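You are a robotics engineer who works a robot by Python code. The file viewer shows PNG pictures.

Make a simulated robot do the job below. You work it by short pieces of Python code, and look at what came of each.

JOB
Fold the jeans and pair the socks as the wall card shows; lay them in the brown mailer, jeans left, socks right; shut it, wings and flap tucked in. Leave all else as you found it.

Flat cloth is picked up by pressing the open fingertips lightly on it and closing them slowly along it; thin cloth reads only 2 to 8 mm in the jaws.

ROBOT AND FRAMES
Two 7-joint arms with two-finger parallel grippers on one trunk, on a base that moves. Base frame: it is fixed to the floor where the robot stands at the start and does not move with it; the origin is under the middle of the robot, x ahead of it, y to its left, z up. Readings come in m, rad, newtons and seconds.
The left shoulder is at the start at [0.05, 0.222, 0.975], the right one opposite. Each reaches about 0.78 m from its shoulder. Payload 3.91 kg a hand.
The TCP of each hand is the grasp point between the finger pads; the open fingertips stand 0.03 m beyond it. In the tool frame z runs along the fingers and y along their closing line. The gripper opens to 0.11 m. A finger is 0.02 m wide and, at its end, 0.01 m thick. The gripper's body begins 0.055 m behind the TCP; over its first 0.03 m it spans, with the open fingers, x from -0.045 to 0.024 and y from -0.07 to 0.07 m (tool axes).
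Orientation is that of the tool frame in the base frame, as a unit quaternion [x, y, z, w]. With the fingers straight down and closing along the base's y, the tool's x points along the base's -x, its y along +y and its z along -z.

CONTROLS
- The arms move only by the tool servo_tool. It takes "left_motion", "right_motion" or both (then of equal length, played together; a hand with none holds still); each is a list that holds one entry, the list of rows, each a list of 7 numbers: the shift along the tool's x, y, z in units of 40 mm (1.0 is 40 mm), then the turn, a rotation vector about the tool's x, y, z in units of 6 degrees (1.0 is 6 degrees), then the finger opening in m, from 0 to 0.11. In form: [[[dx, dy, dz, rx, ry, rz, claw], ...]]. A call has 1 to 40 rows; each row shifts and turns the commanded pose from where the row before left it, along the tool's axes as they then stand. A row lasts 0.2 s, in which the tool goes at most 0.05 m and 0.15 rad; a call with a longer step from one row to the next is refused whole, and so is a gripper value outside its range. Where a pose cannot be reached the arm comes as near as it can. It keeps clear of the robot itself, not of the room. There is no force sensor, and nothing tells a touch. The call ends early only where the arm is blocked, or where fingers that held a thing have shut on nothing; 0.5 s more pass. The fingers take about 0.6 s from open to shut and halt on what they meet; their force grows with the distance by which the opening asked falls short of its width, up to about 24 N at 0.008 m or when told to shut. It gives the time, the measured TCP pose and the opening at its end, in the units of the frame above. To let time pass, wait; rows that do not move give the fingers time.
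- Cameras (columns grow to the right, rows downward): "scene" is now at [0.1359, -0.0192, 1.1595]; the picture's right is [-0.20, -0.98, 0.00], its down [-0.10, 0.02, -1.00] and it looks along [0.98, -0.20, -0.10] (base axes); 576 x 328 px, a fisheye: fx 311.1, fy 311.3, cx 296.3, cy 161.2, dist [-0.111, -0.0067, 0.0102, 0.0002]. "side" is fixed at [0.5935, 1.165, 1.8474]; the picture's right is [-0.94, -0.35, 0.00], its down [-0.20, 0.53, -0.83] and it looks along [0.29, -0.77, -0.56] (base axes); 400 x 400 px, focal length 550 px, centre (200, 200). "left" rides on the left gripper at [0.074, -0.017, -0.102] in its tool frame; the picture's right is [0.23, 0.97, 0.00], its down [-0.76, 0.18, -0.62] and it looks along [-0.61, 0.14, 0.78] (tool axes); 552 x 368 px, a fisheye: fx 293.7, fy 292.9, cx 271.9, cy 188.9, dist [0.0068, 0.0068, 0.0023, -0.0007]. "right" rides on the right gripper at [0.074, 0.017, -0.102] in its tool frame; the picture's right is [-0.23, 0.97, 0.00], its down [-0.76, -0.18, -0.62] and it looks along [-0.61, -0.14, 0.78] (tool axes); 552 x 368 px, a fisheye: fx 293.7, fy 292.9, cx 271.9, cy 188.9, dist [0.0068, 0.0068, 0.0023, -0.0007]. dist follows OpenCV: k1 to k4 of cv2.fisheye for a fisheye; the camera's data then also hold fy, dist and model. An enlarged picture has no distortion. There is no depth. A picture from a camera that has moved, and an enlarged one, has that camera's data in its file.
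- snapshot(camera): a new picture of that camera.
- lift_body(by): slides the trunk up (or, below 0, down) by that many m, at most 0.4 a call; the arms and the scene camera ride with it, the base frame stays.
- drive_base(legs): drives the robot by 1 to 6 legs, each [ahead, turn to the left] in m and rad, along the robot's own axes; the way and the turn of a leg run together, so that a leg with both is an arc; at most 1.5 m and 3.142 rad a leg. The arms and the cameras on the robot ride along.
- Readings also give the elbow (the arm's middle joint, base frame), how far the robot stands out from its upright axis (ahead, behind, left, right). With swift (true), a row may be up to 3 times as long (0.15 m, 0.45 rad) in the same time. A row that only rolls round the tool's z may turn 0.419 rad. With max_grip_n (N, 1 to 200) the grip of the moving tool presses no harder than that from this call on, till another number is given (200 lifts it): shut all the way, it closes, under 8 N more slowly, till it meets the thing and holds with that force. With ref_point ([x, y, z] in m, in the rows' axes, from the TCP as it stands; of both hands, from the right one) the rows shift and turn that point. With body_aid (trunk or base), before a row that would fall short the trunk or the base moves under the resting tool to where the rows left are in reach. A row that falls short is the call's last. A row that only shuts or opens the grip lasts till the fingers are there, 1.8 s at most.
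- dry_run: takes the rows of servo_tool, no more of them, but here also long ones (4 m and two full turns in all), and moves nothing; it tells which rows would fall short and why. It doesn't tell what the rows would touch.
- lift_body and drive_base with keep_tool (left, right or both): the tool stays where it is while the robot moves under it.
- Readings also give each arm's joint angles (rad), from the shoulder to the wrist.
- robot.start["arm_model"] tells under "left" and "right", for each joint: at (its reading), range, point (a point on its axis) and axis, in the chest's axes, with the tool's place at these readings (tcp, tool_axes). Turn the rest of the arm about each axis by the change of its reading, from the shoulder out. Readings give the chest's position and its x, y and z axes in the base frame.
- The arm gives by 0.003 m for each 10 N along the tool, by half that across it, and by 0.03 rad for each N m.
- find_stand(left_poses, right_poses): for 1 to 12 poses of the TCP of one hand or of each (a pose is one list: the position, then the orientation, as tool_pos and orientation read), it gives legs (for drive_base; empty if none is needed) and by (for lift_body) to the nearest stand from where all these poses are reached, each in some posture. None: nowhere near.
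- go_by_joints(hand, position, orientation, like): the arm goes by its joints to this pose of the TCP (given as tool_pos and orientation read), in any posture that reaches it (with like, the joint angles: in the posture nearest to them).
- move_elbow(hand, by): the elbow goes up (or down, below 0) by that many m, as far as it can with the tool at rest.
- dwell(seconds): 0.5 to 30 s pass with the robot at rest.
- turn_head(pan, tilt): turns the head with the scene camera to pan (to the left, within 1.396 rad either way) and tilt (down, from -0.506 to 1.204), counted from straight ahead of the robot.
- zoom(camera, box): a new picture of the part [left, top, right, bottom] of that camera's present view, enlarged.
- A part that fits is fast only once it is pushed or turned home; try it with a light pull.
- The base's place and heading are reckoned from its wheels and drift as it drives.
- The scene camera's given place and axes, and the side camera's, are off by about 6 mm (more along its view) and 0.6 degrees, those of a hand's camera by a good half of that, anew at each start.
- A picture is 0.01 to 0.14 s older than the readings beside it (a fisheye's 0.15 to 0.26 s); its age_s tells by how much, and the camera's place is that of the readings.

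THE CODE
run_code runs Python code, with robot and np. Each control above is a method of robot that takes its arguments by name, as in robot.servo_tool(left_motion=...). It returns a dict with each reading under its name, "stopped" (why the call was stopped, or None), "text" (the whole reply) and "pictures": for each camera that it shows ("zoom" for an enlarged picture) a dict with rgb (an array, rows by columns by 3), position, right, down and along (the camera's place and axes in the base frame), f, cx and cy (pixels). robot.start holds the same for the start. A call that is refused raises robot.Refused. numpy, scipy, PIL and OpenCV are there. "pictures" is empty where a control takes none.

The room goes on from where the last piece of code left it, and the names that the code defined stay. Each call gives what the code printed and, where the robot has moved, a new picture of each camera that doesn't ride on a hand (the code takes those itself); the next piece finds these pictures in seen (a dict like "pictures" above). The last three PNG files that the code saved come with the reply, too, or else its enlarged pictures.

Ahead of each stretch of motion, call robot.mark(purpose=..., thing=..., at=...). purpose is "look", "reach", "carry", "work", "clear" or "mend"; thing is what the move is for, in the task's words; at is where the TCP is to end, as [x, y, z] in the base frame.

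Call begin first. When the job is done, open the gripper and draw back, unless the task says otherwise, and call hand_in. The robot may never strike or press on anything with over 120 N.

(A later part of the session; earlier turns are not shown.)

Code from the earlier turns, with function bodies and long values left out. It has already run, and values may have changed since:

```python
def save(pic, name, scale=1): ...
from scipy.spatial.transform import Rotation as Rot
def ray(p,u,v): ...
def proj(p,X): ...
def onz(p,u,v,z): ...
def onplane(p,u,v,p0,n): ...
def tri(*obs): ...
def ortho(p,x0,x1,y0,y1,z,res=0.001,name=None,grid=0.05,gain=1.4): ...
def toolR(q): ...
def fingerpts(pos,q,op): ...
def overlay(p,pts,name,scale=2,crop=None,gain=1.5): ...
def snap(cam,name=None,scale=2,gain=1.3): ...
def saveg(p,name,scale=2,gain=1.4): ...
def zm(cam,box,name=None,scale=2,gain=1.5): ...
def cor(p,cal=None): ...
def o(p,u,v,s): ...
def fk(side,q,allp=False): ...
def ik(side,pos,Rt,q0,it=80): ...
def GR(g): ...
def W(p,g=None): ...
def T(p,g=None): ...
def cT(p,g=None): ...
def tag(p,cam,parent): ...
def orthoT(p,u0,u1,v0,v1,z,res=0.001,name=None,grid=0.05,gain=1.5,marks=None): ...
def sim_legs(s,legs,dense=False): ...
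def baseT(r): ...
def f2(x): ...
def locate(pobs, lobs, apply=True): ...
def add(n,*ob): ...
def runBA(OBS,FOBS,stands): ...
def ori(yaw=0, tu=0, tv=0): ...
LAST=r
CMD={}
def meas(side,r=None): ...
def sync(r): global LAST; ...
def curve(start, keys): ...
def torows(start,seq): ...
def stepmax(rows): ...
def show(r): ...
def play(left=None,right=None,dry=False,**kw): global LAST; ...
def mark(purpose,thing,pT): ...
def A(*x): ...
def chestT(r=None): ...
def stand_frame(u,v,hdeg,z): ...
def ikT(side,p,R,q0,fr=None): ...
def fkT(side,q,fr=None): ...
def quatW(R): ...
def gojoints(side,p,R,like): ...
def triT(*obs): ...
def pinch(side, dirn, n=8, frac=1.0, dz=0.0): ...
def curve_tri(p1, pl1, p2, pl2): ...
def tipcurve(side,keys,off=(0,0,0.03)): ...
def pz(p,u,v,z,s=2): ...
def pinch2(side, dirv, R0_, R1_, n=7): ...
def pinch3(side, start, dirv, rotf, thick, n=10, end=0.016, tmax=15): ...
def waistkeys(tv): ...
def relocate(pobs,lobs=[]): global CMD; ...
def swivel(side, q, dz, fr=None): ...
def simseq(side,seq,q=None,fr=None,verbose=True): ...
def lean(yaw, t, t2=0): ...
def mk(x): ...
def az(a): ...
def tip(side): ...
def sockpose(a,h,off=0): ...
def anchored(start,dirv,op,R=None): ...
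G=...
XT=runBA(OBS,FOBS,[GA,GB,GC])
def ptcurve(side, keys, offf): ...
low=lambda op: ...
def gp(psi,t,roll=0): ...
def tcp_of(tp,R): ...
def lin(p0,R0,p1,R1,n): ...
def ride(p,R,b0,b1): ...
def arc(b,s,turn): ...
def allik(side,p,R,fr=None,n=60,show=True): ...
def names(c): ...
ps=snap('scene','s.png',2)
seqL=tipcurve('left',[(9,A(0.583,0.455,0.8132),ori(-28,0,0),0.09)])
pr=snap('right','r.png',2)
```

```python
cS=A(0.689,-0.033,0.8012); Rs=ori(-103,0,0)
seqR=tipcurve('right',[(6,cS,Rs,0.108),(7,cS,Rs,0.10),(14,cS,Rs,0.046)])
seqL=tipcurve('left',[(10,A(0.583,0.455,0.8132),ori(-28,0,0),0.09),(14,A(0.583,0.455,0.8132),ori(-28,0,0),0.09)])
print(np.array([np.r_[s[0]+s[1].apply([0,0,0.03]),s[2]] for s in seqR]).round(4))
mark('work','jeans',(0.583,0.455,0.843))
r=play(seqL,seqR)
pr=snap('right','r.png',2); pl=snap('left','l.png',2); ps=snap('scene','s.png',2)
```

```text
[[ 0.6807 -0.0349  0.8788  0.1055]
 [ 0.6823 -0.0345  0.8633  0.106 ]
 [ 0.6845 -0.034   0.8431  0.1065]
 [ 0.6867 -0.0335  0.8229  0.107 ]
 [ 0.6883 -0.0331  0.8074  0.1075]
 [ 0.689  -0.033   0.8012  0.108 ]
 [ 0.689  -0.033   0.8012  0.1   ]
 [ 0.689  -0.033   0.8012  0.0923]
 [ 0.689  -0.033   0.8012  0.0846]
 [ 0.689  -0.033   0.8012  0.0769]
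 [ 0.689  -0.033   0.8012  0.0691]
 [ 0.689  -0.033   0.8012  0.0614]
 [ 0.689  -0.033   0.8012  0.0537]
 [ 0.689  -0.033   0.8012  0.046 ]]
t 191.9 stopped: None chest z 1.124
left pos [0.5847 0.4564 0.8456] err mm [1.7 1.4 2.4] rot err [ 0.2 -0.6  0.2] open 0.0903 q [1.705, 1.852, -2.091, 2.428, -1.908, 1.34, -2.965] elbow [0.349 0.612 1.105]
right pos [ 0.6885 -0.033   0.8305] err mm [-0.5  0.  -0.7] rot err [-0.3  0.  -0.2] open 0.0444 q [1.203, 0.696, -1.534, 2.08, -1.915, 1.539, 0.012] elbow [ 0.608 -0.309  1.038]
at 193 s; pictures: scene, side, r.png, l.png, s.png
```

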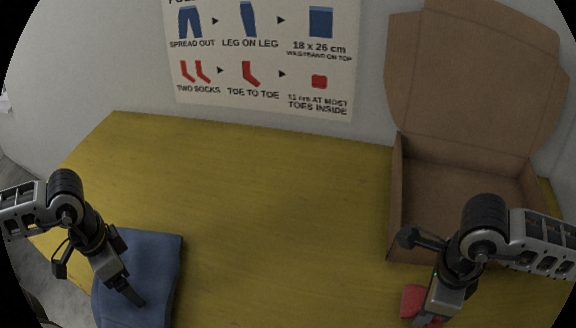

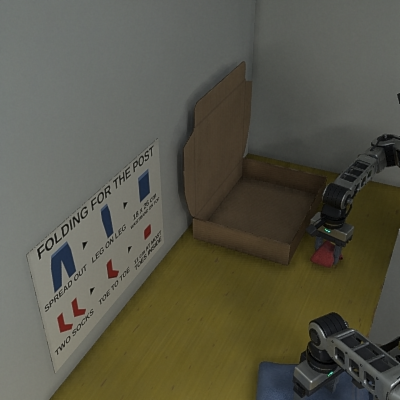

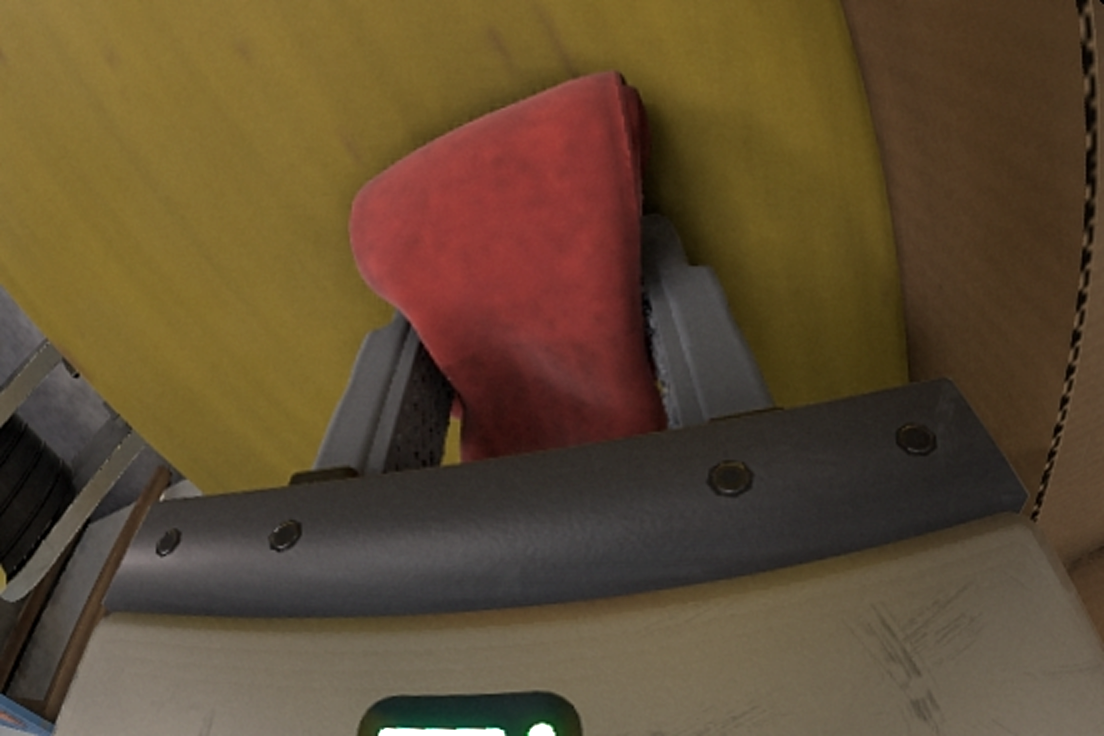

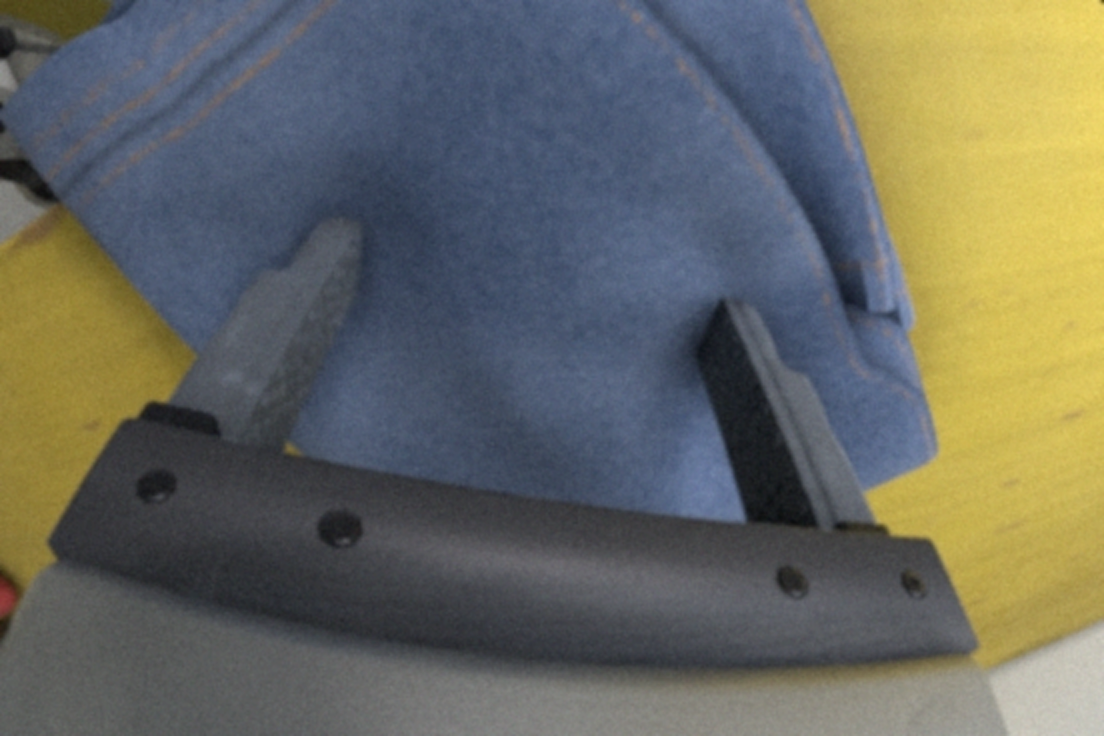

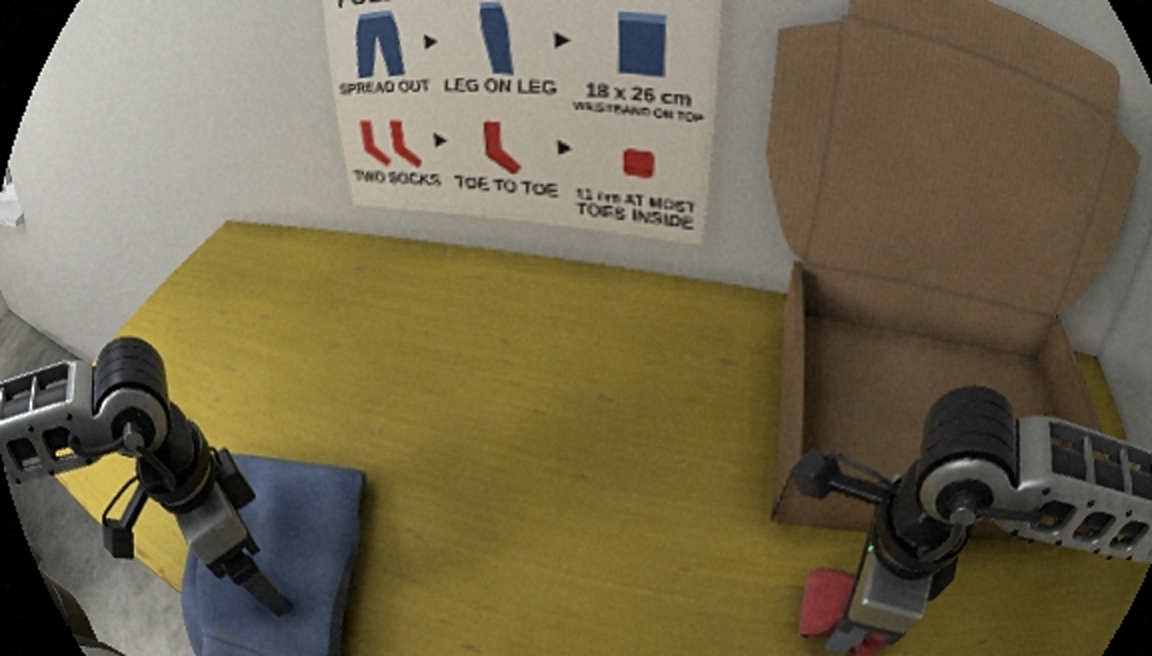

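```python
B0=baseT(LAST); print(B0)
B0=A(0.347,0.101,-2.1); B1=arc(B0,-0.22,23); B2=arc(arc(B1,0,-46),0.24,25.1); print(B1,B2)
fr1=stand_frame(*B1,1.125); fr2=stand_frame(*B2,1.125)
def pathT(side,start,keys):
    old=CMD[side]; CMD[side]=start
    s=tipcurve(side,keys); CMD[side]=old; return s
for roll in (0,180):
    Rg=gp(16,72,roll); pg=tcp_of((0.508,0.425,0.81),Rg)
    print('roll',roll); sols=allik('left',pg,Rg,fr1,show=False)
    kept=[]
    for m,q in sols:
        if m<0.3 or any(np.abs(q-k).max()<0.9 for k in kept): continue
        kept.append(q); print(' start',q.round(2),fkT('left',q,fr1)[2][3].round(2))
        s1=pathT('left',(pg,Rg,0),[(12,A(0.57,0.40,1.14),gp(18,55,roll),0)])
        q1=simseq('left',s1,q,fr1,verbose=False)
        p2,R2=ride(s1[-1][0],s1[-1][1],B1,B2)
        s2=pathT('left',(p2,R2,0),[(8,A(1.0,-0.093,1.11),gp(0,55,roll),0),(12,A(1.0,-0.093,1.02),gp(0,55,roll),0),(24,A(0.85,-0.093,0.83),gp(0,35,roll),0),(30,A(0.81,-0.093,0.84),gp(0,0,roll),0)])
        simseq('left',s2,q1,fr2)
```

```text
[ 0.3471  0.101  -0.037 ]
[ 0.1314  0.0653 20.9   ] [0.3638 0.0136 0.    ]
roll 0
 start [ 0.03  0.79 -0.71  2.08 -0.57 -0.79 -0.26] [0.05 0.49 0.91]
left max err 0.0001 elbow vmin 0.136 elbow z 0.94..1.11 end elbow [0.653 0.136 0.978] 
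   qmin [ 0.88 -0.29 -1.22  0.99  0.11 -1.92 -0.8 ] qmax [ 1.49  0.44 -0.61  2.04  0.62 -1.43 -0.34]
 start [-0.28 -0.   -0.01  2.08  0.14 -0.54 -1.72] [0.04 0.27 0.83]
left max err 0.0084 elbow vmin 0.115 elbow z 0.91..1.09 end elbow [0.634 0.115 0.964] 
   qmin [ 0.7  -0.37 -1.02  0.99 -0.37 -1.98 -1.75] qmax [ 1.38 -0.22 -0.01  2.05  0.39 -1.44 -0.54]
 start [ 1.25  0.91 -2.19  2.08 -0.55 -1.24  0.54] [0.19 0.57 1.05]
left max err 0.0001 elbow vmin 0.162 elbow z 1.10..1.26 end elbow [0.705 0.172 1.105] 
   qmin [ 1.51 -0.19 -2.    0.99  0.86 -1.41 -0.31] qmax [ 2.16  0.78 -1.73  2.04  1.58 -1.14  0.26]
roll 180
 start [-0.17  0.53 -0.39  2.08 -0.42 -0.63  2.46] [0.02 0.42 0.87]
left max err 0.0001 elbow vmin 0.127 elbow z 0.93..1.10 end elbow [0.645 0.127 0.971] 
   qmin [ 0.82 -0.33 -1.15  0.99  0.03 -1.97  2.26] qmax [ 1.45  0.37 -0.53  2.04  0.52 -1.44  2.73]
 start [-0.28  0.   -0.01  2.08  0.14 -0.54  1.43] [0.04 0.27 0.83]
left max err 0.0084 elbow vmin 0.115 elbow z 0.91..1.09 end elbow [0.634 0.115 0.964] 
   qmin [ 0.7  -0.37 -1.02  0.99 -0.37 -1.98  1.39] qmax [ 1.38 -0.22 -0.01  2.05  0.39 -1.44  2.6 ]
 start [ 0.66  1.   -1.49  2.08  2.53  1.04  0.21] [0.12 0.55 0.99]
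left max err 0.0927 elbow vmin 0.115 elbow z 0.89..1.02 end elbow [0.545 0.116 0.886] 
   qmin [ 0.44 -0.37 -0.84  1.17  2.77  1.4  -1.75] qmax [ 1.13 -0.33 -0.01  2.05  2.83  1.98 -0.73]
at 193 s; pictures: none, as the robot has not moved
```

```python
def relb(p,b): 
    d=Rot.from_euler('z',-b[2],degrees=True).apply(A(p[0]-b[0],p[1]-b[1],0)); return d[:2]
for tp,R_ in [((0.70,-0.03,0.92),ori(-103,0,0)),((0.80,-0.05,0.93),ori(-95,0,0)),((0.83,-0.05,0.93),ori(-95,8,0)),((0.82,-0.02,0.93),ori(-95,10,0))]:
    s=tipcurve('right',[(2,tip('right'),Rs,0.034),(5,tip('right')+A(0.005,0,0.07),Rs,0.034),(11,A(*tp),R_,0.034)])
    q=simseq('right',s,verbose=False); e=fkT('right',q)[2][3]
    print(tp,e.round(3),relb(e,B0).round(3),[ride(e,R_,B0,b)[0][1].round(3) for b in (B1,arc(B1,0,-46),arc(arc(B1,0,-46),0.12,12.5),B2)])
```

```text
(0.7, -0.03, 0.92) [ 0.625 -0.305  1.093] [ 0.293 -0.395] [np.float64(-0.2), np.float64(-0.417), np.float64(-0.423), np.float64(-0.382)]
(0.8, -0.05, 0.93) [ 0.64  -0.286  1.104] [ 0.307 -0.376] [np.float64(-0.176), np.float64(-0.405), np.float64(-0.407), np.float64(-0.362)]
(0.83, -0.05, 0.93) [ 0.639 -0.286  1.104] [ 0.306 -0.376] [np.float64(-0.177), np.float64(-0.406), np.float64(-0.408), np.float64(-0.363)]
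(0.82, -0.02, 0.93) [ 0.648 -0.272  1.104] [ 0.314 -0.362] [np.float64(-0.161), np.float64(-0.396), np.float64(-0.395), np.float64(-0.348)]
at 193 s; pictures: none, as the robot has not moved
```

```python
tr=tip('right'); tl=tip('left')
seqR=tipcurve('right',[(2,tr,Rs,0.034),(5,tr+A(0.005,0,0.075),Rs,0.034),(10,A(0.80,-0.05,0.935),ori(-95,0,0),0.034)])
seqL=tipcurve('left',[(3,tl+A(0,0,0.03),ori(-28,0,0),0.09),(10,A(0.59,0.47,0.915),ori(-12,8,0),0.11)])
print(np.array([s[0]+s[1].apply([0,0,0.03]) for s in seqR]).round(3))
simseq('left',seqL)
mark('carry','socks',(0.80,-0.05,0.965))
r=play(seqL,seqR)
pr=snap('right','r.png',2); z1=zm('side',[280,170,380,270],'z1.png',2)
```

```text
[[ 0.689 -0.033  0.801]
 [ 0.689 -0.033  0.801]
 [ 0.69  -0.033  0.817]
 [ 0.691 -0.033  0.849]
 [ 0.694 -0.033  0.876]
 [ 0.707 -0.035  0.893]
 [ 0.733 -0.039  0.909]
 [ 0.764 -0.044  0.922]
 [ 0.789 -0.048  0.932]
 [ 0.8   -0.05   0.935]]
left max err 0.0069 elbow vmin 0.600 elbow z 1.11..1.12 end elbow [0.307 0.6   1.105] 
   qmin [ 1.51  1.85 -2.08  2.43 -1.89  1.36 -2.97] qmax [ 1.73  2.01 -1.64  2.48 -1.6   1.55 -2.84]
t 196.0 stopped: None chest z 1.1242
left pos [0.5865 0.4724 0.9451] err mm [0.7 2.4 0.4] rot err [-0.2  0.2 -0.1] open 0.1099 q [1.859, 2.03, -1.738, 2.508, -1.637, 1.606, -2.838] elbow [0.304 0.597 1.089]
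right pos [ 0.7998 -0.0491  0.9644] err mm [-0.2  0.9 -0.6] rot err [-0.1  0.2  0.1] open 0.0322 q [1.475, 0.592, -1.344, 1.682, -1.627, 1.756, -0.442] elbow [ 0.64  -0.283  1.104]
at 197 s; pictures: scene, side, r.png, z1.png
```

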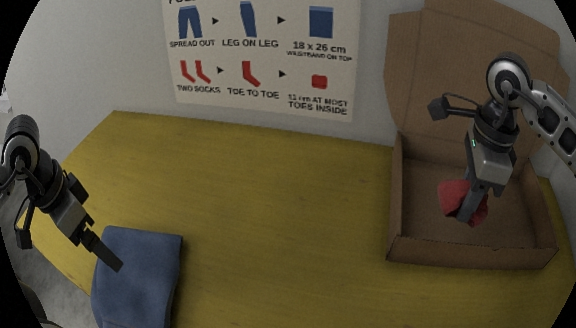

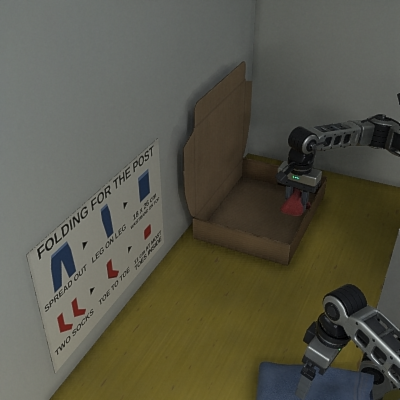

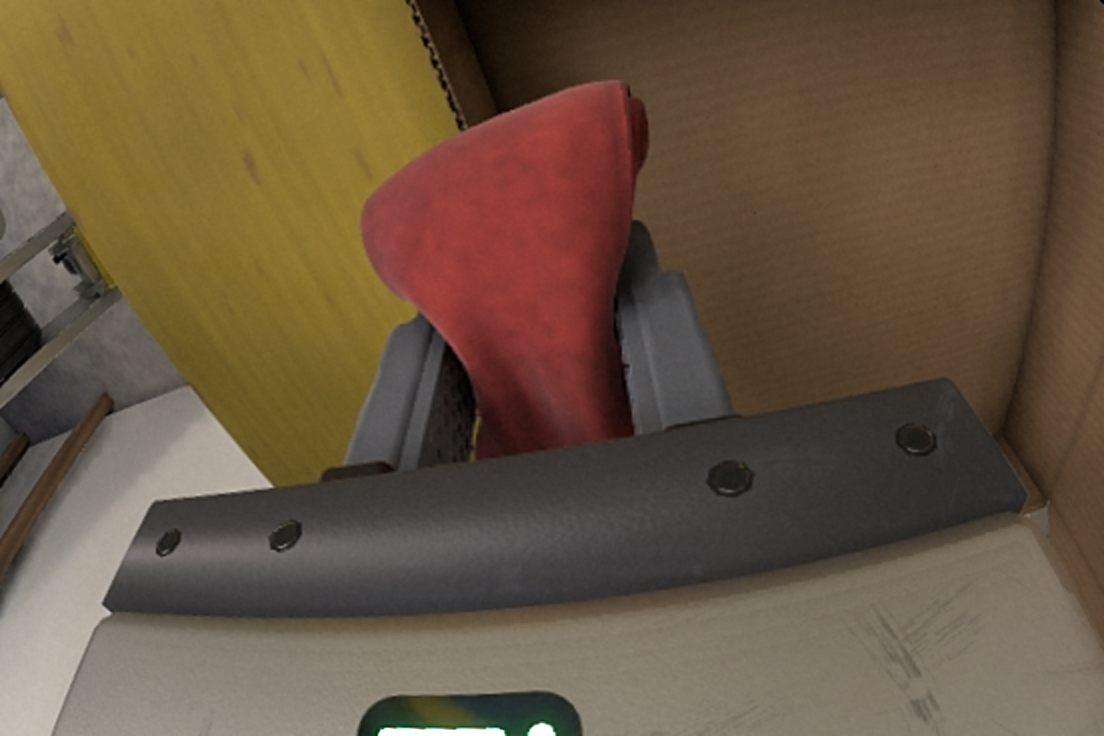

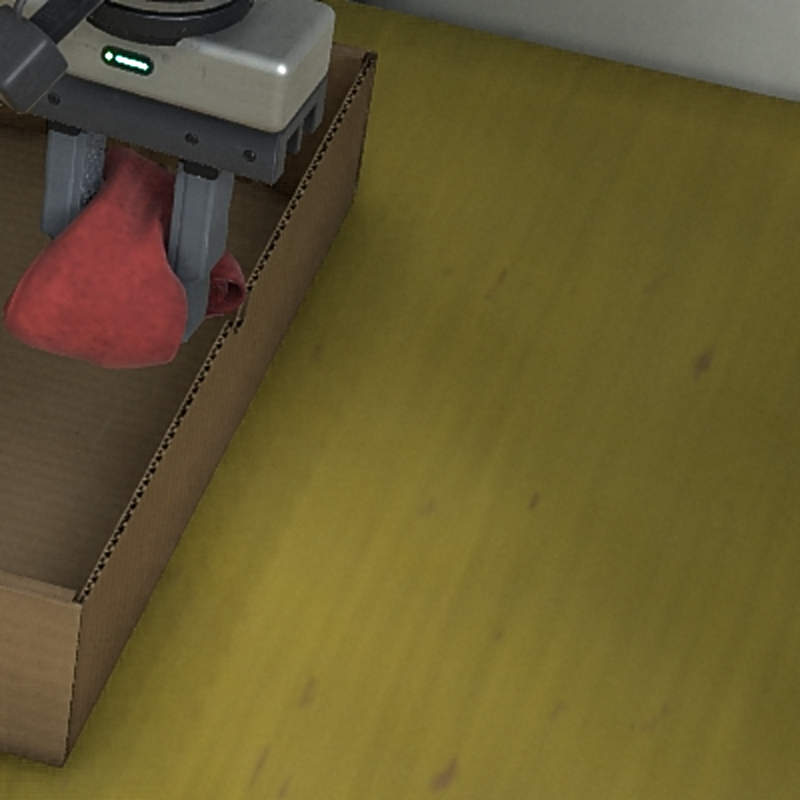

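```python
mark('reach','jeans',(0.48,0.417,0.82))
r=robot.drive_base(legs=[[-0.22,0.40]])
G=dict(G); sync(r); print(r['stopped'], baseT(LAST), np.degrees(baseT(LAST)[2]))
ps=snap('scene','s.png',2)
print(meas('left'),meas('right'))
```

```text
None [0.1323 0.0596 0.359 ] 20.570416569677565
(array([0.21  , 0.4983, 0.9448]), Rotation.from_matrix(array([[-0.9755, -0.18  ,  0.1267],
                            [-0.1752,  0.9834,  0.0483],
                            [-0.1332,  0.0249, -0.9908]])), 0.1099) (array([0.6057, 0.0976, 0.9642]), Rotation.from_matrix(array([[-0.2994,  0.9541, -0.005 ],
                            [ 0.9541,  0.2993, -0.0038],
                            [-0.0022, -0.0059, -1.    ]])), 0.0322)
at 205 s; pictures: scene, side, s.png
```

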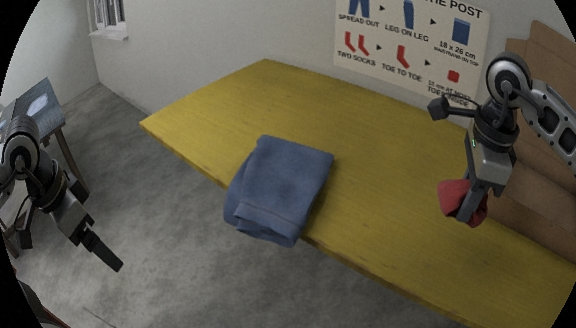

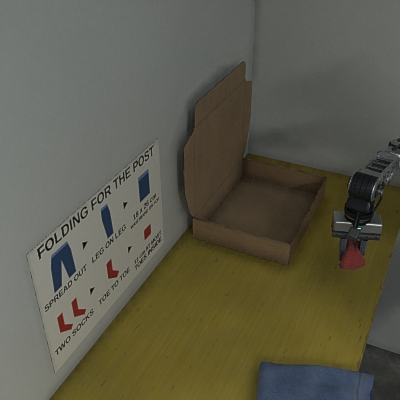

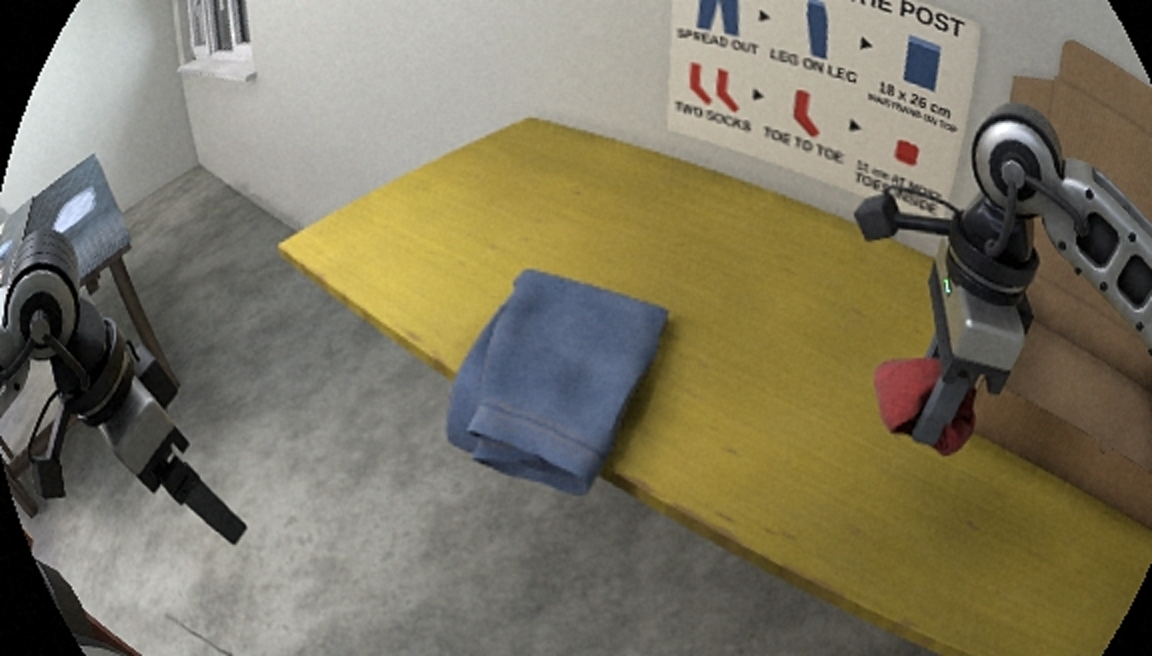

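```python
def pj(p,X,s=2): return (proj(cT(p),np.array(X,float).reshape(-1,3))*s).round(1)
for n in ['cardBL','ar1','ar2','ar3','ar4','tabBL']: print(n,pj(ps,XT[n]))
z1=zm('scene',[325,0,495,120],'z1.png',2)
for n in ['cardBL','ar1','ar2','ar3','ar4']: print(n,pj(z1,XT[n]))
z2=zm('scene',[205,120,345,260],'z2.png',2)
orthoT(ps,0.38,0.78,0.25,0.7,0.80,0.0005,'o.png')
```

```text
cardBL [[661.2 127.9]]
ar1 [[762.4  15.9]]
ar2 [[865.   43.5]]
ar3 [[756.3  95.1]]
ar4 [[853.6 125.8]]
tabBL [[523.1 117.2]]
cardBL [[ 28.7 753. ]]
ar1 [[294.2 429. ]]
ar2 [[577.3 463.4]]
ar3 [[254.1 657.3]]
ar4 [[501.9 709. ]]
at 205 s; pictures: z1.png, z2.png, o.png
```

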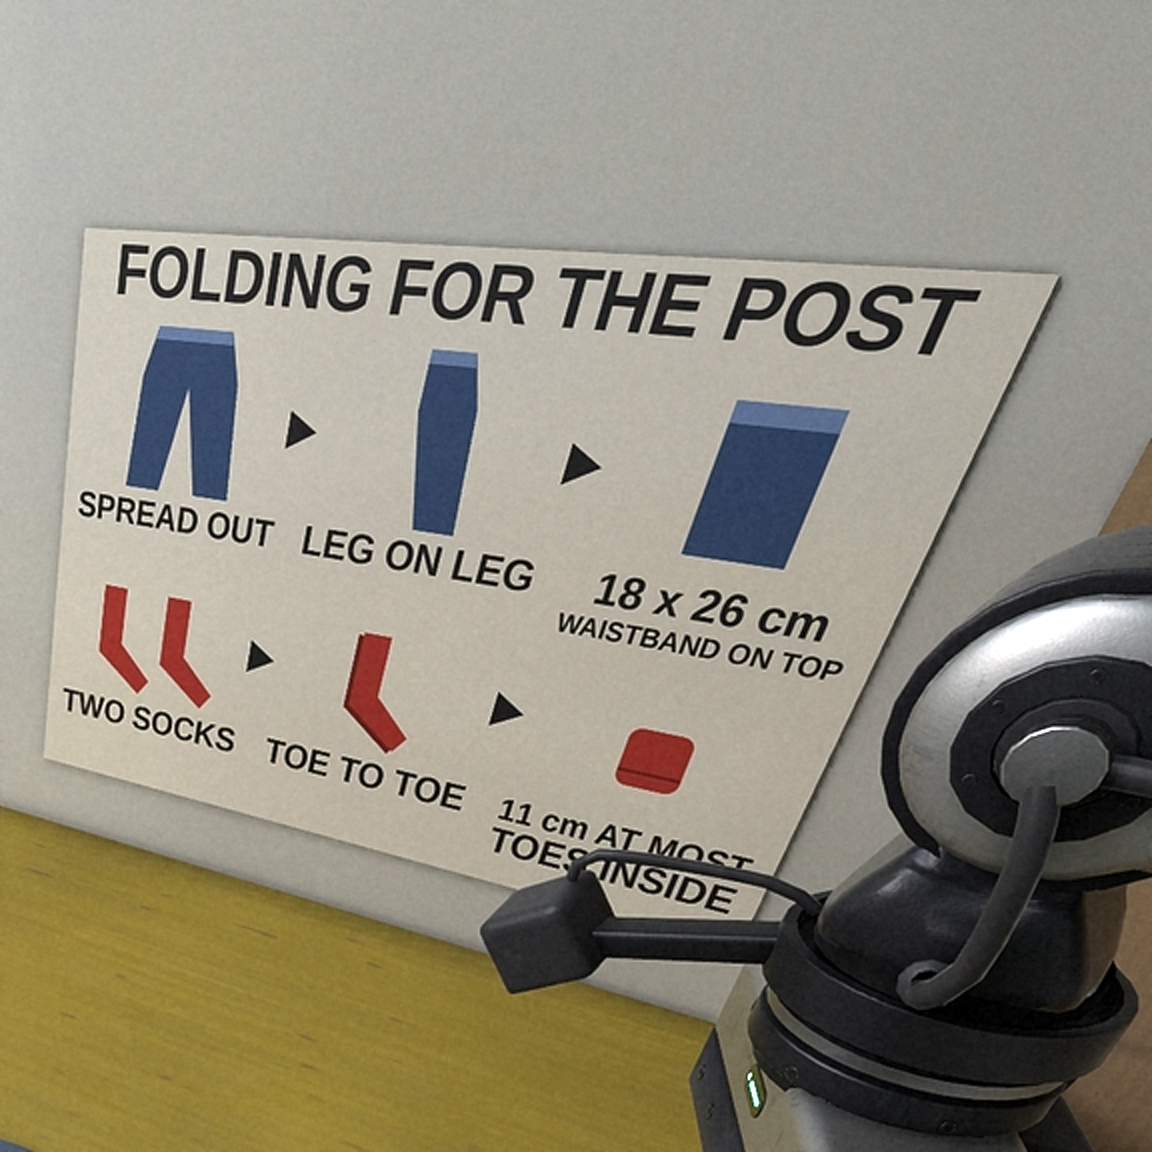

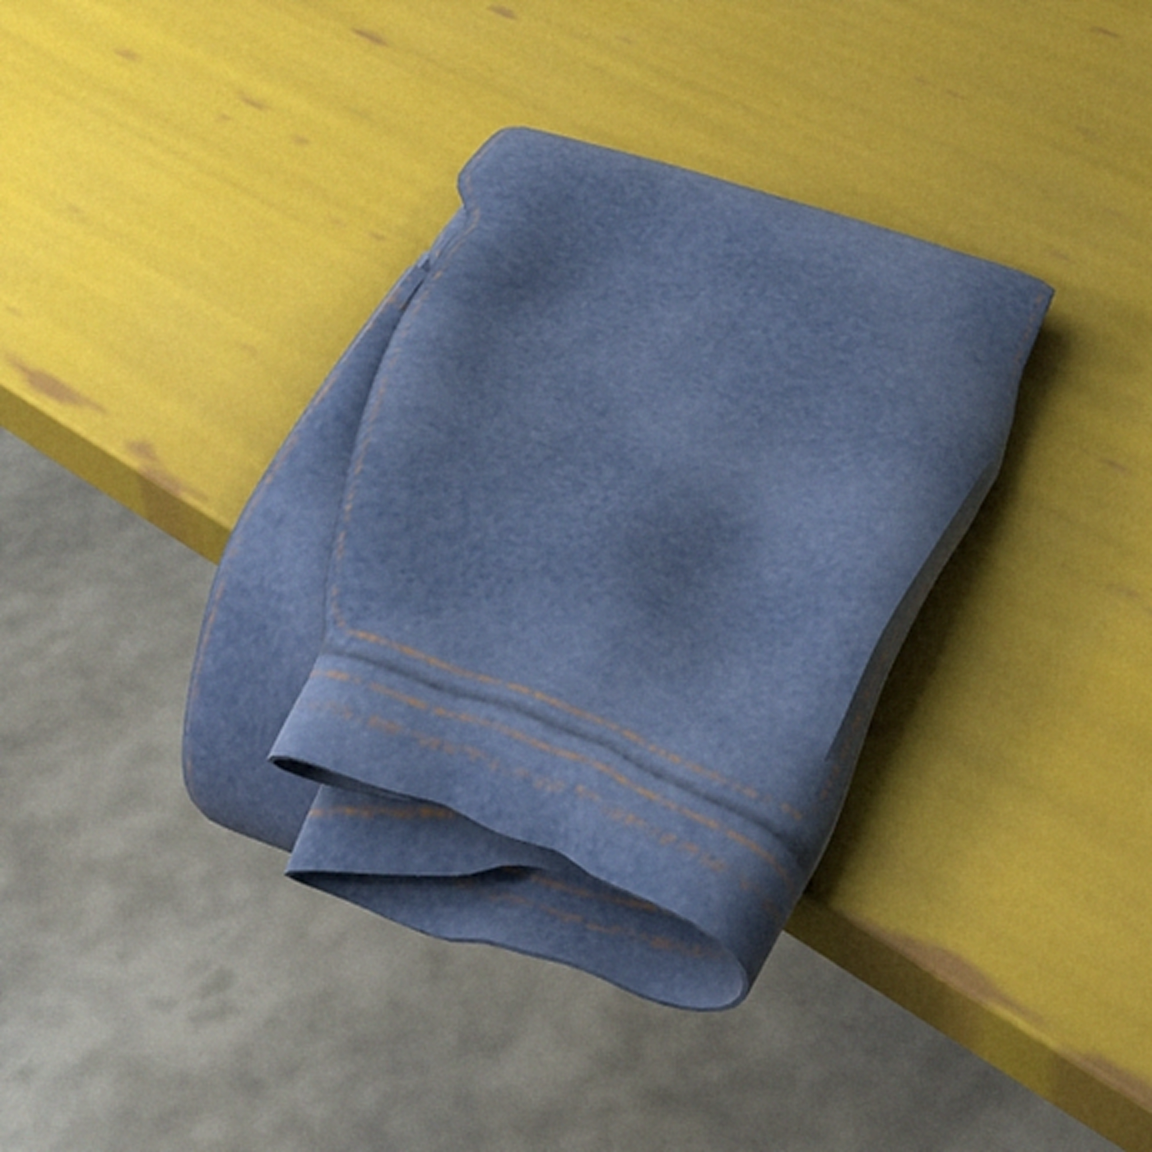

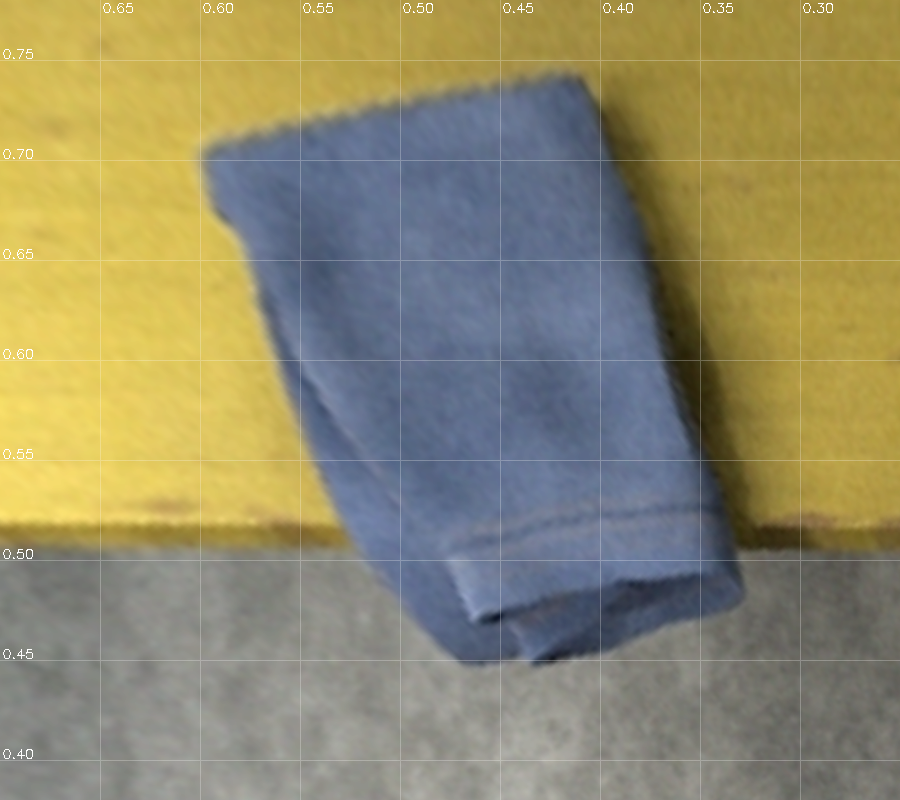

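```python
obsz=[('cardBL',45,758),('ar1',298.7,430),('ar2',578.7,464.7),('ar3',258,657),('ar4',503.7,710.3)]
relocate([(z1,x_/2,y_/2,XT[n]) for n,x_,y_ in obsz])
for n,x_,y_ in obsz: print(n,pj(z1,XT[n]),x_,y_)
print('edge',pz(z2,10,392,0.80),pz(z2,1140,1105,0.80))
print(CMD['left'][0],CMD['right'][0], meas('left')[0])
```

```text
th -4.506252780407654 t [ 0.044  -0.0129] res mm [ -1.2 -11.   -0.5   1.3  -1.2   3.3   2.9   3.1   0.    3.2]
base [0.1351 0.0588 0.3646]
cardBL [[ 34.1 754.2]] 45 758
ar1 [[301.2 430. ]] 298.7 430
ar2 [[585.6 464.9]] 578.7 464.7
ar3 [[260.4 658.9]] 258 657
ar4 [[509.1 711.3]] 503.7 710.3
edge [0.517  0.6238 0.8   ] [0.5176 0.2449 0.8   ]
[0.2104 0.4979 0.9448] [0.6083 0.0994 0.9642] [0.2104 0.4979 0.9448]
at 205 s; pictures: none, as the robot has not moved
```

```python
Rg=gp(16,75); pre=tcp_of((0.385,0.385,0.812),Rg)
qL=np.array(LAST['left_joint angles']); print(qL)
for seed in ([1.25,0.91,-2.19,2.08,-0.55,-1.24,0.54],[0.7,1.0,-1.5,2.1,-0.6,-1.0,0.2]):
    qt,e=ikT('left',pre,Rg,np.array(seed)); print(qt.round(2),e,fkT('left',qt)[2][3].round(3))
    for k in np.linspace(0,1,9):
        p_,R_,P_=fkT('left',qL+(qt-qL)*k); print('  ',(p_+R_.apply([0,0,0.03])).round(3),'cam',(p_+R_.apply([0.074,-0.017,-0.102])).round(3),'wr',P_[5].round(3))
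```

```text
[ 1.859  2.03  -1.74   2.508 -1.637  1.606 -2.838]
[ 1.04  1.02 -2.36  2.32 -0.93 -1.56  0.53] 2.7201024656325453e-05 [0.14  0.565 1.027]
   [0.214 0.499 0.915] cam [0.128 0.463 1.036] wr [0.186 0.489 1.133]
   [0.283 0.442 0.9  ] cam [0.186 0.414 1.014] wr [0.212 0.482 1.104]
   [0.336 0.382 0.898] cam [0.241 0.369 1.016] wr [0.232 0.471 1.07 ]
   [0.378 0.337 0.905] cam [0.29  0.348 1.029] wr [0.244 0.455 1.033]
   [0.411 0.314 0.909] cam [0.329 0.359 1.03 ] wr [0.248 0.434 0.995]
   [0.433 0.314 0.902] cam [0.348 0.39  1.003] wr [0.243 0.41  0.958]
   [0.439 0.331 0.879] cam [0.337 0.42  0.949] wr [0.23  0.384 0.923]
   [0.423 0.357 0.845] cam [0.296 0.431 0.886] wr [0.208 0.355 0.893]
   [0.385 0.385 0.812] cam [0.238 0.42  0.83 ] wr [0.181 0.327 0.869]
[ 0.39  1.16 -1.63  2.32 -1.04 -1.28  0.35] 2.7335215429699177e-05 [0.054 0.552 0.998]
   [0.214 0.499 0.915] cam [0.128 0.463 1.036] wr [0.186 0.489 1.133]
   [0.272 0.456 0.901] cam [0.179 0.422 1.016] wr [0.207 0.485 1.109]
   [0.321 0.406 0.895] cam [0.229 0.382 1.014] wr [0.225 0.478 1.079]
   [0.362 0.361 0.896] cam [0.277 0.358 1.022] wr [0.237 0.465 1.043]
   [0.396 0.331 0.9  ] cam [0.317 0.362 1.027] wr [0.242 0.448 1.005]
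   [0.421 0.322 0.899] cam [0.339 0.388 1.009] wr [0.238 0.425 0.966]
   [0.433 0.333 0.885] cam [0.335 0.42  0.963] wr [0.227 0.397 0.928]
   [0.423 0.358 0.855] cam [0.299 0.435 0.897] wr [0.207 0.364 0.895]
   [0.385 0.385 0.812] cam [0.238 0.42  0.83 ] wr [0.181 0.327 0.869]
at 205 s; pictures: none, as the robot has not moved
```

```python
Rg=gp(16,72); pre=tcp_of((0.372,0.385,0.83),Rg)
qt,e=ikT('left',pre,Rg,np.array([0.8,1.15,-2.0,2.35,-1.0,-1.45,0.45])); print(qt.round(2),e)
for k in np.linspace(0.5,1,5):
    p_,R_,P_=fkT('left',qL+(qt-qL)*k); print('  ',(p_+R_.apply([0,-0.06,0.03])).round(3),(p_+R_.apply([0,0.06,0.03])).round(3))
mark('reach','jeans',(0.48,0.417,0.82))
r=gojoints('left',pre,Rg,[float(x_) for x_ in qt])
pl=snap('left','l.png',2); ps=snap('scene','s.png',2)
```

```text
[ 0.78  1.2  -2.05  2.43 -0.94 -1.4   0.38] 1.5412180029444664e-05
   [0.433 0.35  0.941] [0.35  0.278 0.893]
   [0.441 0.365 0.912] [0.387 0.259 0.923]
   [0.428 0.377 0.866] [0.416 0.281 0.937]
   [0.398 0.381 0.816] [0.422 0.332 0.923]
   [0.354 0.38  0.773] [0.39  0.39  0.887]
t 208.9 stopped: None chest z 1.1239
left pos [0.3444 0.3771 0.8389] err mm [0. 0. 0.] rot err [0. 0. 0.] open 0.1099 q [0.693, 1.215, -1.953, 2.433, -0.953, -1.37, 0.36] elbow [0.071 0.565 1.026]
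right pos [0.6081 0.0993 0.9643] err mm [0. 0. 0.] rot err [0. 0. 0.] open 0.0322 q [1.475, 0.592, -1.344, 1.682, -1.627, 1.756, -0.44] elbow [ 0.552 -0.178  1.104]
at 209 s; pictures: scene, side, l.png, s.png
```

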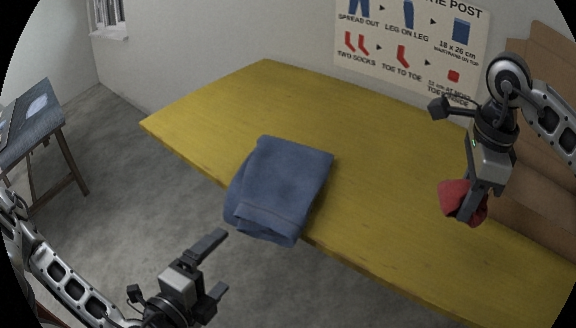

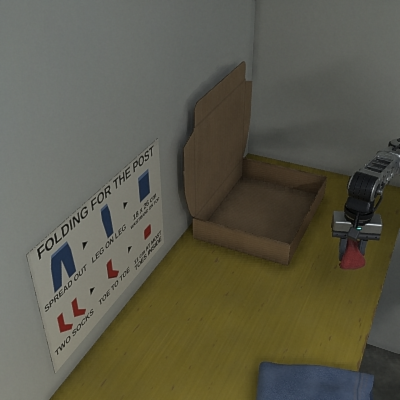

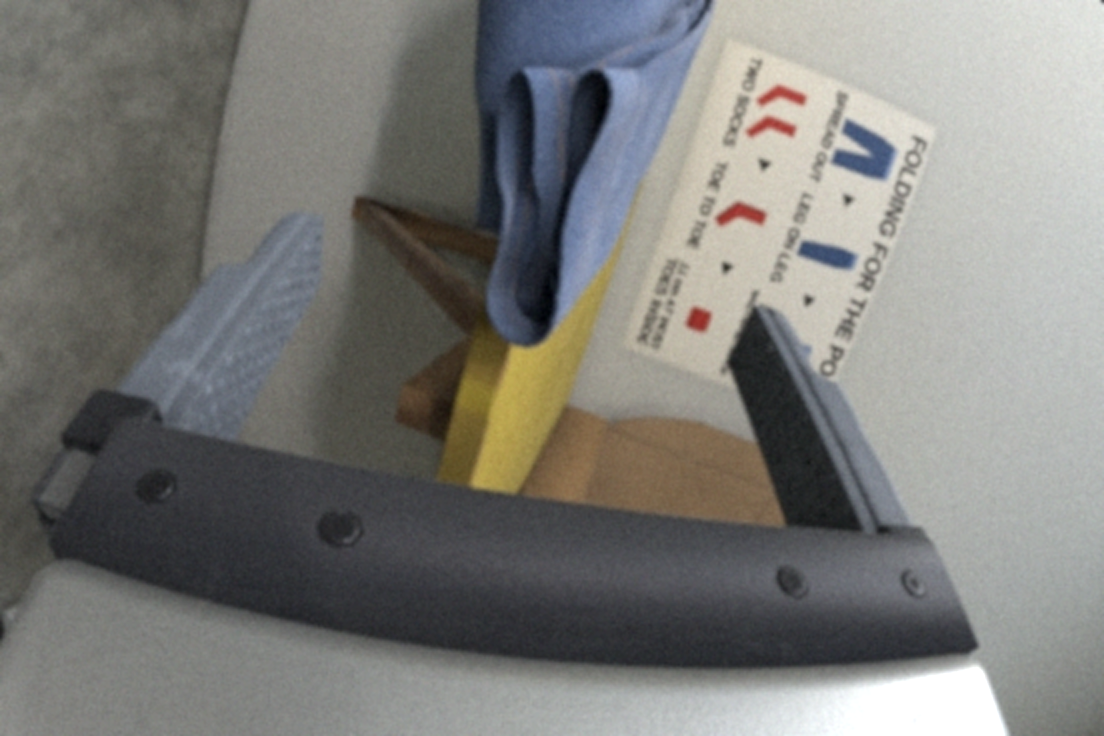

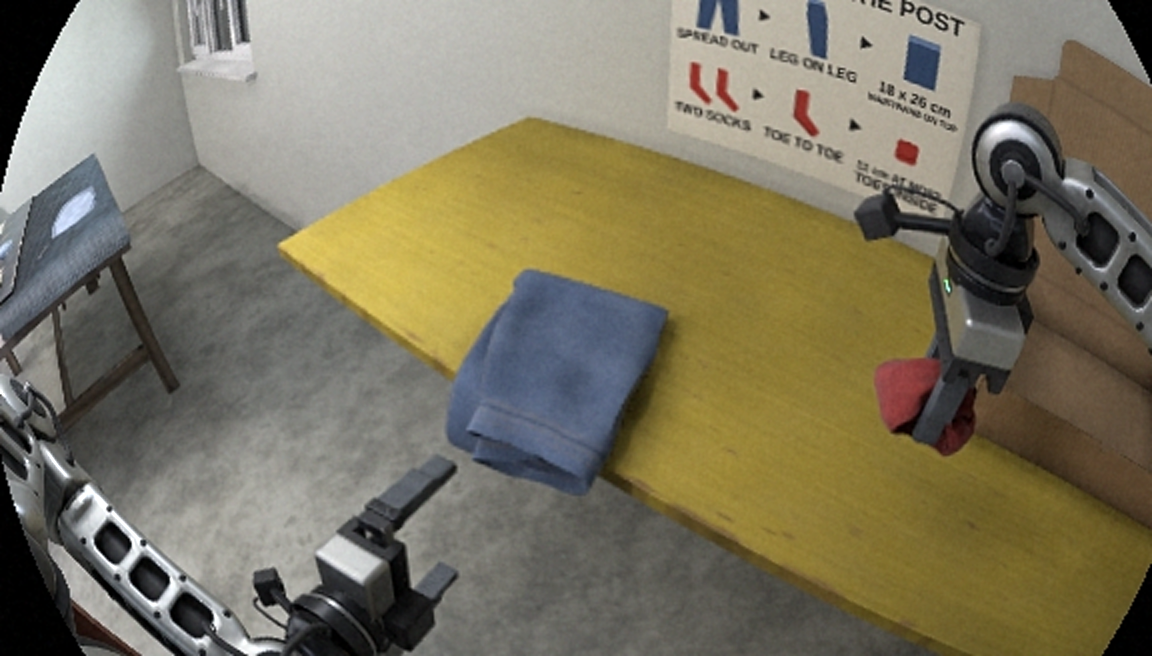

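```python
print(triT(o(pl,608,68,2),o(z2,272,758,2)))
print(triT(o(pl,525,68,2),o(z2,287,873,2)))
print(triT(o(pl,525,343,2),o(z2,748,985,2)))
z3=zm('left',[190,0,380,190],'z3.png',2,2.0)
for X in [(0.517,0.42,0.8),(0.517,0.38,0.8),(0.517,0.42,0.775),(0.46,0.42,0.78),(0.46,0.42,0.76),(0.46,0.38,0.78)]: print(X,pj(z3,X))
```

```text
(array([0.4649, 0.4572, 0.8099]), [0.0015, 0.0015])
(array([0.4564, 0.4475, 0.7809]), [0.0005, 0.0005])
(array([0.4866, 0.3286, 0.8092]), [0.0027, 0.0027])
(0.517, 0.42, 0.8) [[548.8 544.4]]
(0.517, 0.38, 0.8) [[485.4 744.1]]
(0.517, 0.42, 0.775) [[430.4 503.3]]
(0.46, 0.42, 0.78) [[368.9 482.7]]
(0.46, 0.42, 0.76) [[254.1 442.8]]
(0.46, 0.38, 0.78) [[303.1 729.2]]
at 209 s; pictures: z3.png
```

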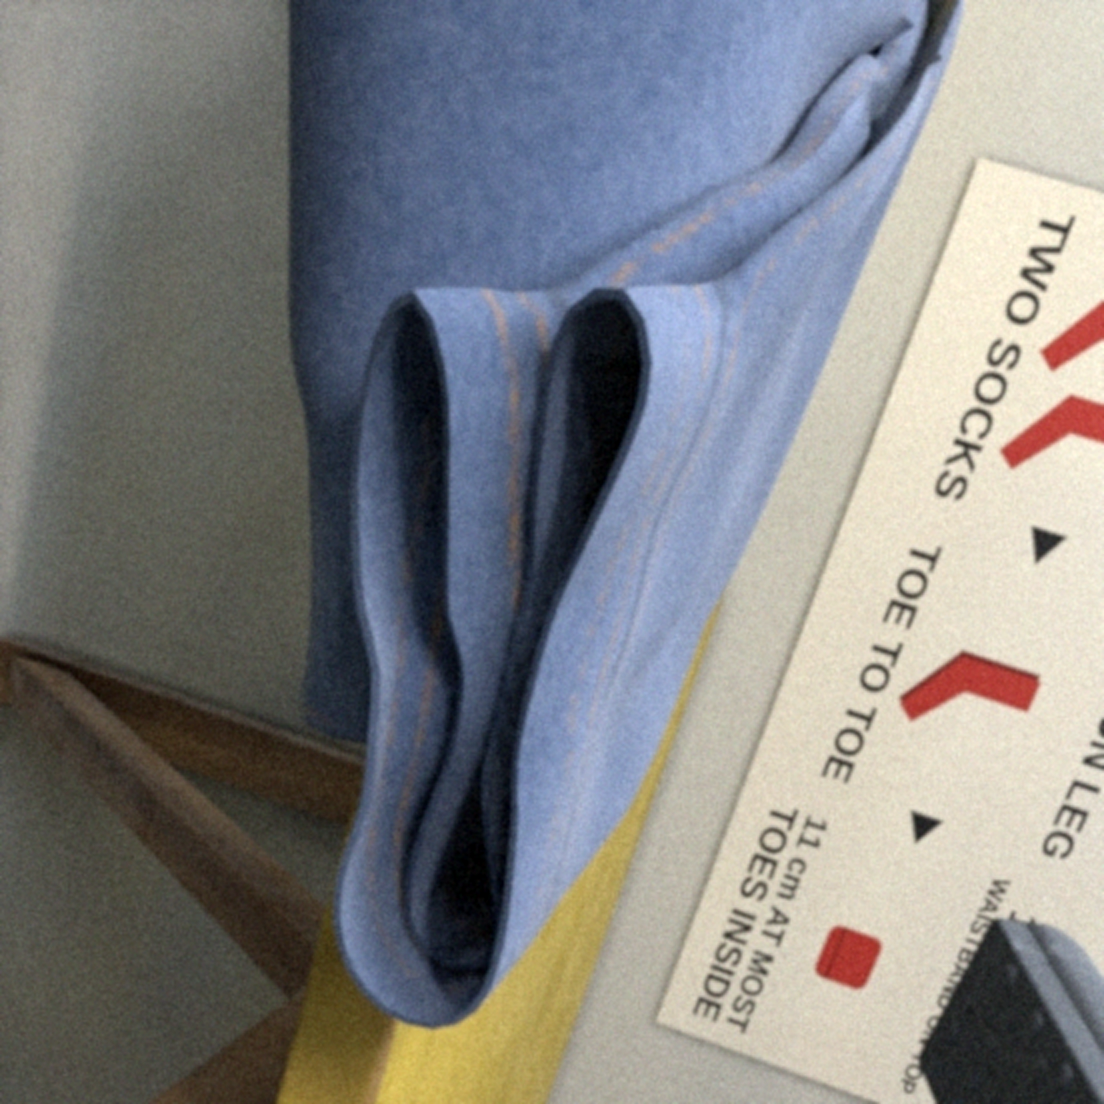

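```python
lowf=lambda op: A(0,-op/2,0.03)
keys=[(4,A(0.44,0.406,0.742),gp(16,84),0.11),(7,A(0.515,0.428,0.742),gp(16,86),0.11),(9,A(0.513,0.4275,0.759),gp(16,85),0.10),(11,A(0.506,0.4255,0.781),gp(16,83),0.082),(13,A(0.503,0.4245,0.798),gp(16,80),0.06)]
seqL=ptcurve('left',keys,lowf)
for s_ in seqL: print((s_[0]+s_[1].apply(lowf(s_[2]))).round(3),(s_[0]+s_[1].apply([0,s_[2]/2,0.03])).round(3),round(s_[2],3))
simseq('left',seqL)
play(seqL,None,dry=True)
```

```text
[0.364 0.383 0.772] [0.394 0.392 0.877] 0.11
[0.386 0.39  0.76 ] [0.409 0.396 0.867] 0.11
[0.414 0.398 0.748] [0.429 0.403 0.856] 0.11
[0.44  0.406 0.742] [0.451 0.409 0.851] 0.11
[0.47  0.415 0.742] [0.479 0.417 0.852] 0.11
[0.501 0.424 0.742] [0.509 0.426 0.852] 0.11
[0.515 0.428 0.742] [0.522 0.43  0.852] 0.11
[0.514 0.428 0.748] [0.522 0.43  0.853] 0.105
[0.513 0.428 0.759] [0.521 0.43  0.859] 0.1
[0.51  0.427 0.77 ] [0.519 0.429 0.861] 0.091
[0.506 0.426 0.781] [0.516 0.428 0.862] 0.082
[0.504 0.425 0.792] [0.514 0.428 0.862] 0.071
[0.503 0.424 0.798] [0.513 0.427 0.857] 0.06
left max err 0.0002 elbow vmin 0.543 elbow z 0.98..1.02 end elbow [0.139 0.558 1.009] 
   qmin [ 0.69  0.9  -1.95  1.85 -1.06 -1.37  0.39] qmax [ 0.88  1.19 -1.8   2.39 -0.78 -1.17  0.6 ]
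{'left_motion': (np.float64(0.0316), np.float64(0.07))}
every row is in reach
at 209 s; pictures: scene, side
```

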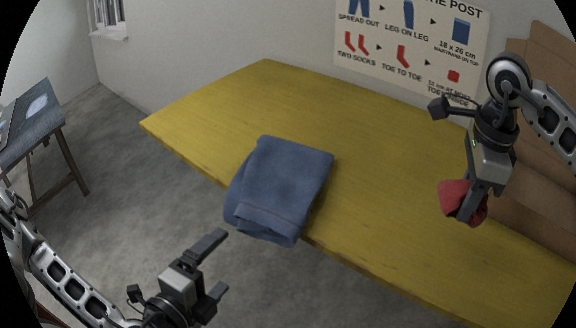

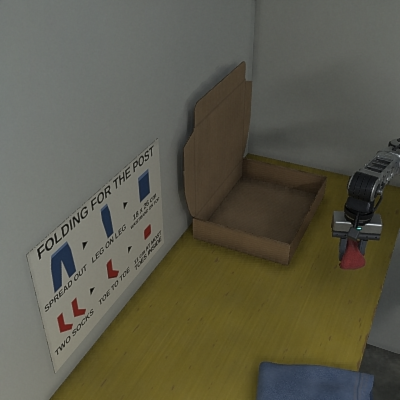

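```python
r=play(seqL[:7],None)
pl=snap('left','l.png',2,1.6); z2=zm('scene',[190,140,330,280],'z2.png',2)
```

```text
t 210.7 stopped: None chest z 1.1246
left pos [0.491  0.4207 0.7995] err mm [ 1.1 -0.1  0.5] rot err [0.1 0.2 0. ] open 0.1099 q [0.822, 0.901, -1.824, 1.854, -0.96, -1.213, 0.599] elbow [0.156 0.543 0.985]
right pos [0.6081 0.0993 0.9642] err mm [ 0.   0.  -0.1] rot err [0. 0. 0.] open 0.0322 q [1.473, 0.592, -1.344, 1.682, -1.628, 1.754, -0.44] elbow [ 0.552 -0.178  1.104]
at 211 s; pictures: scene, side, l.png, z2.png
```

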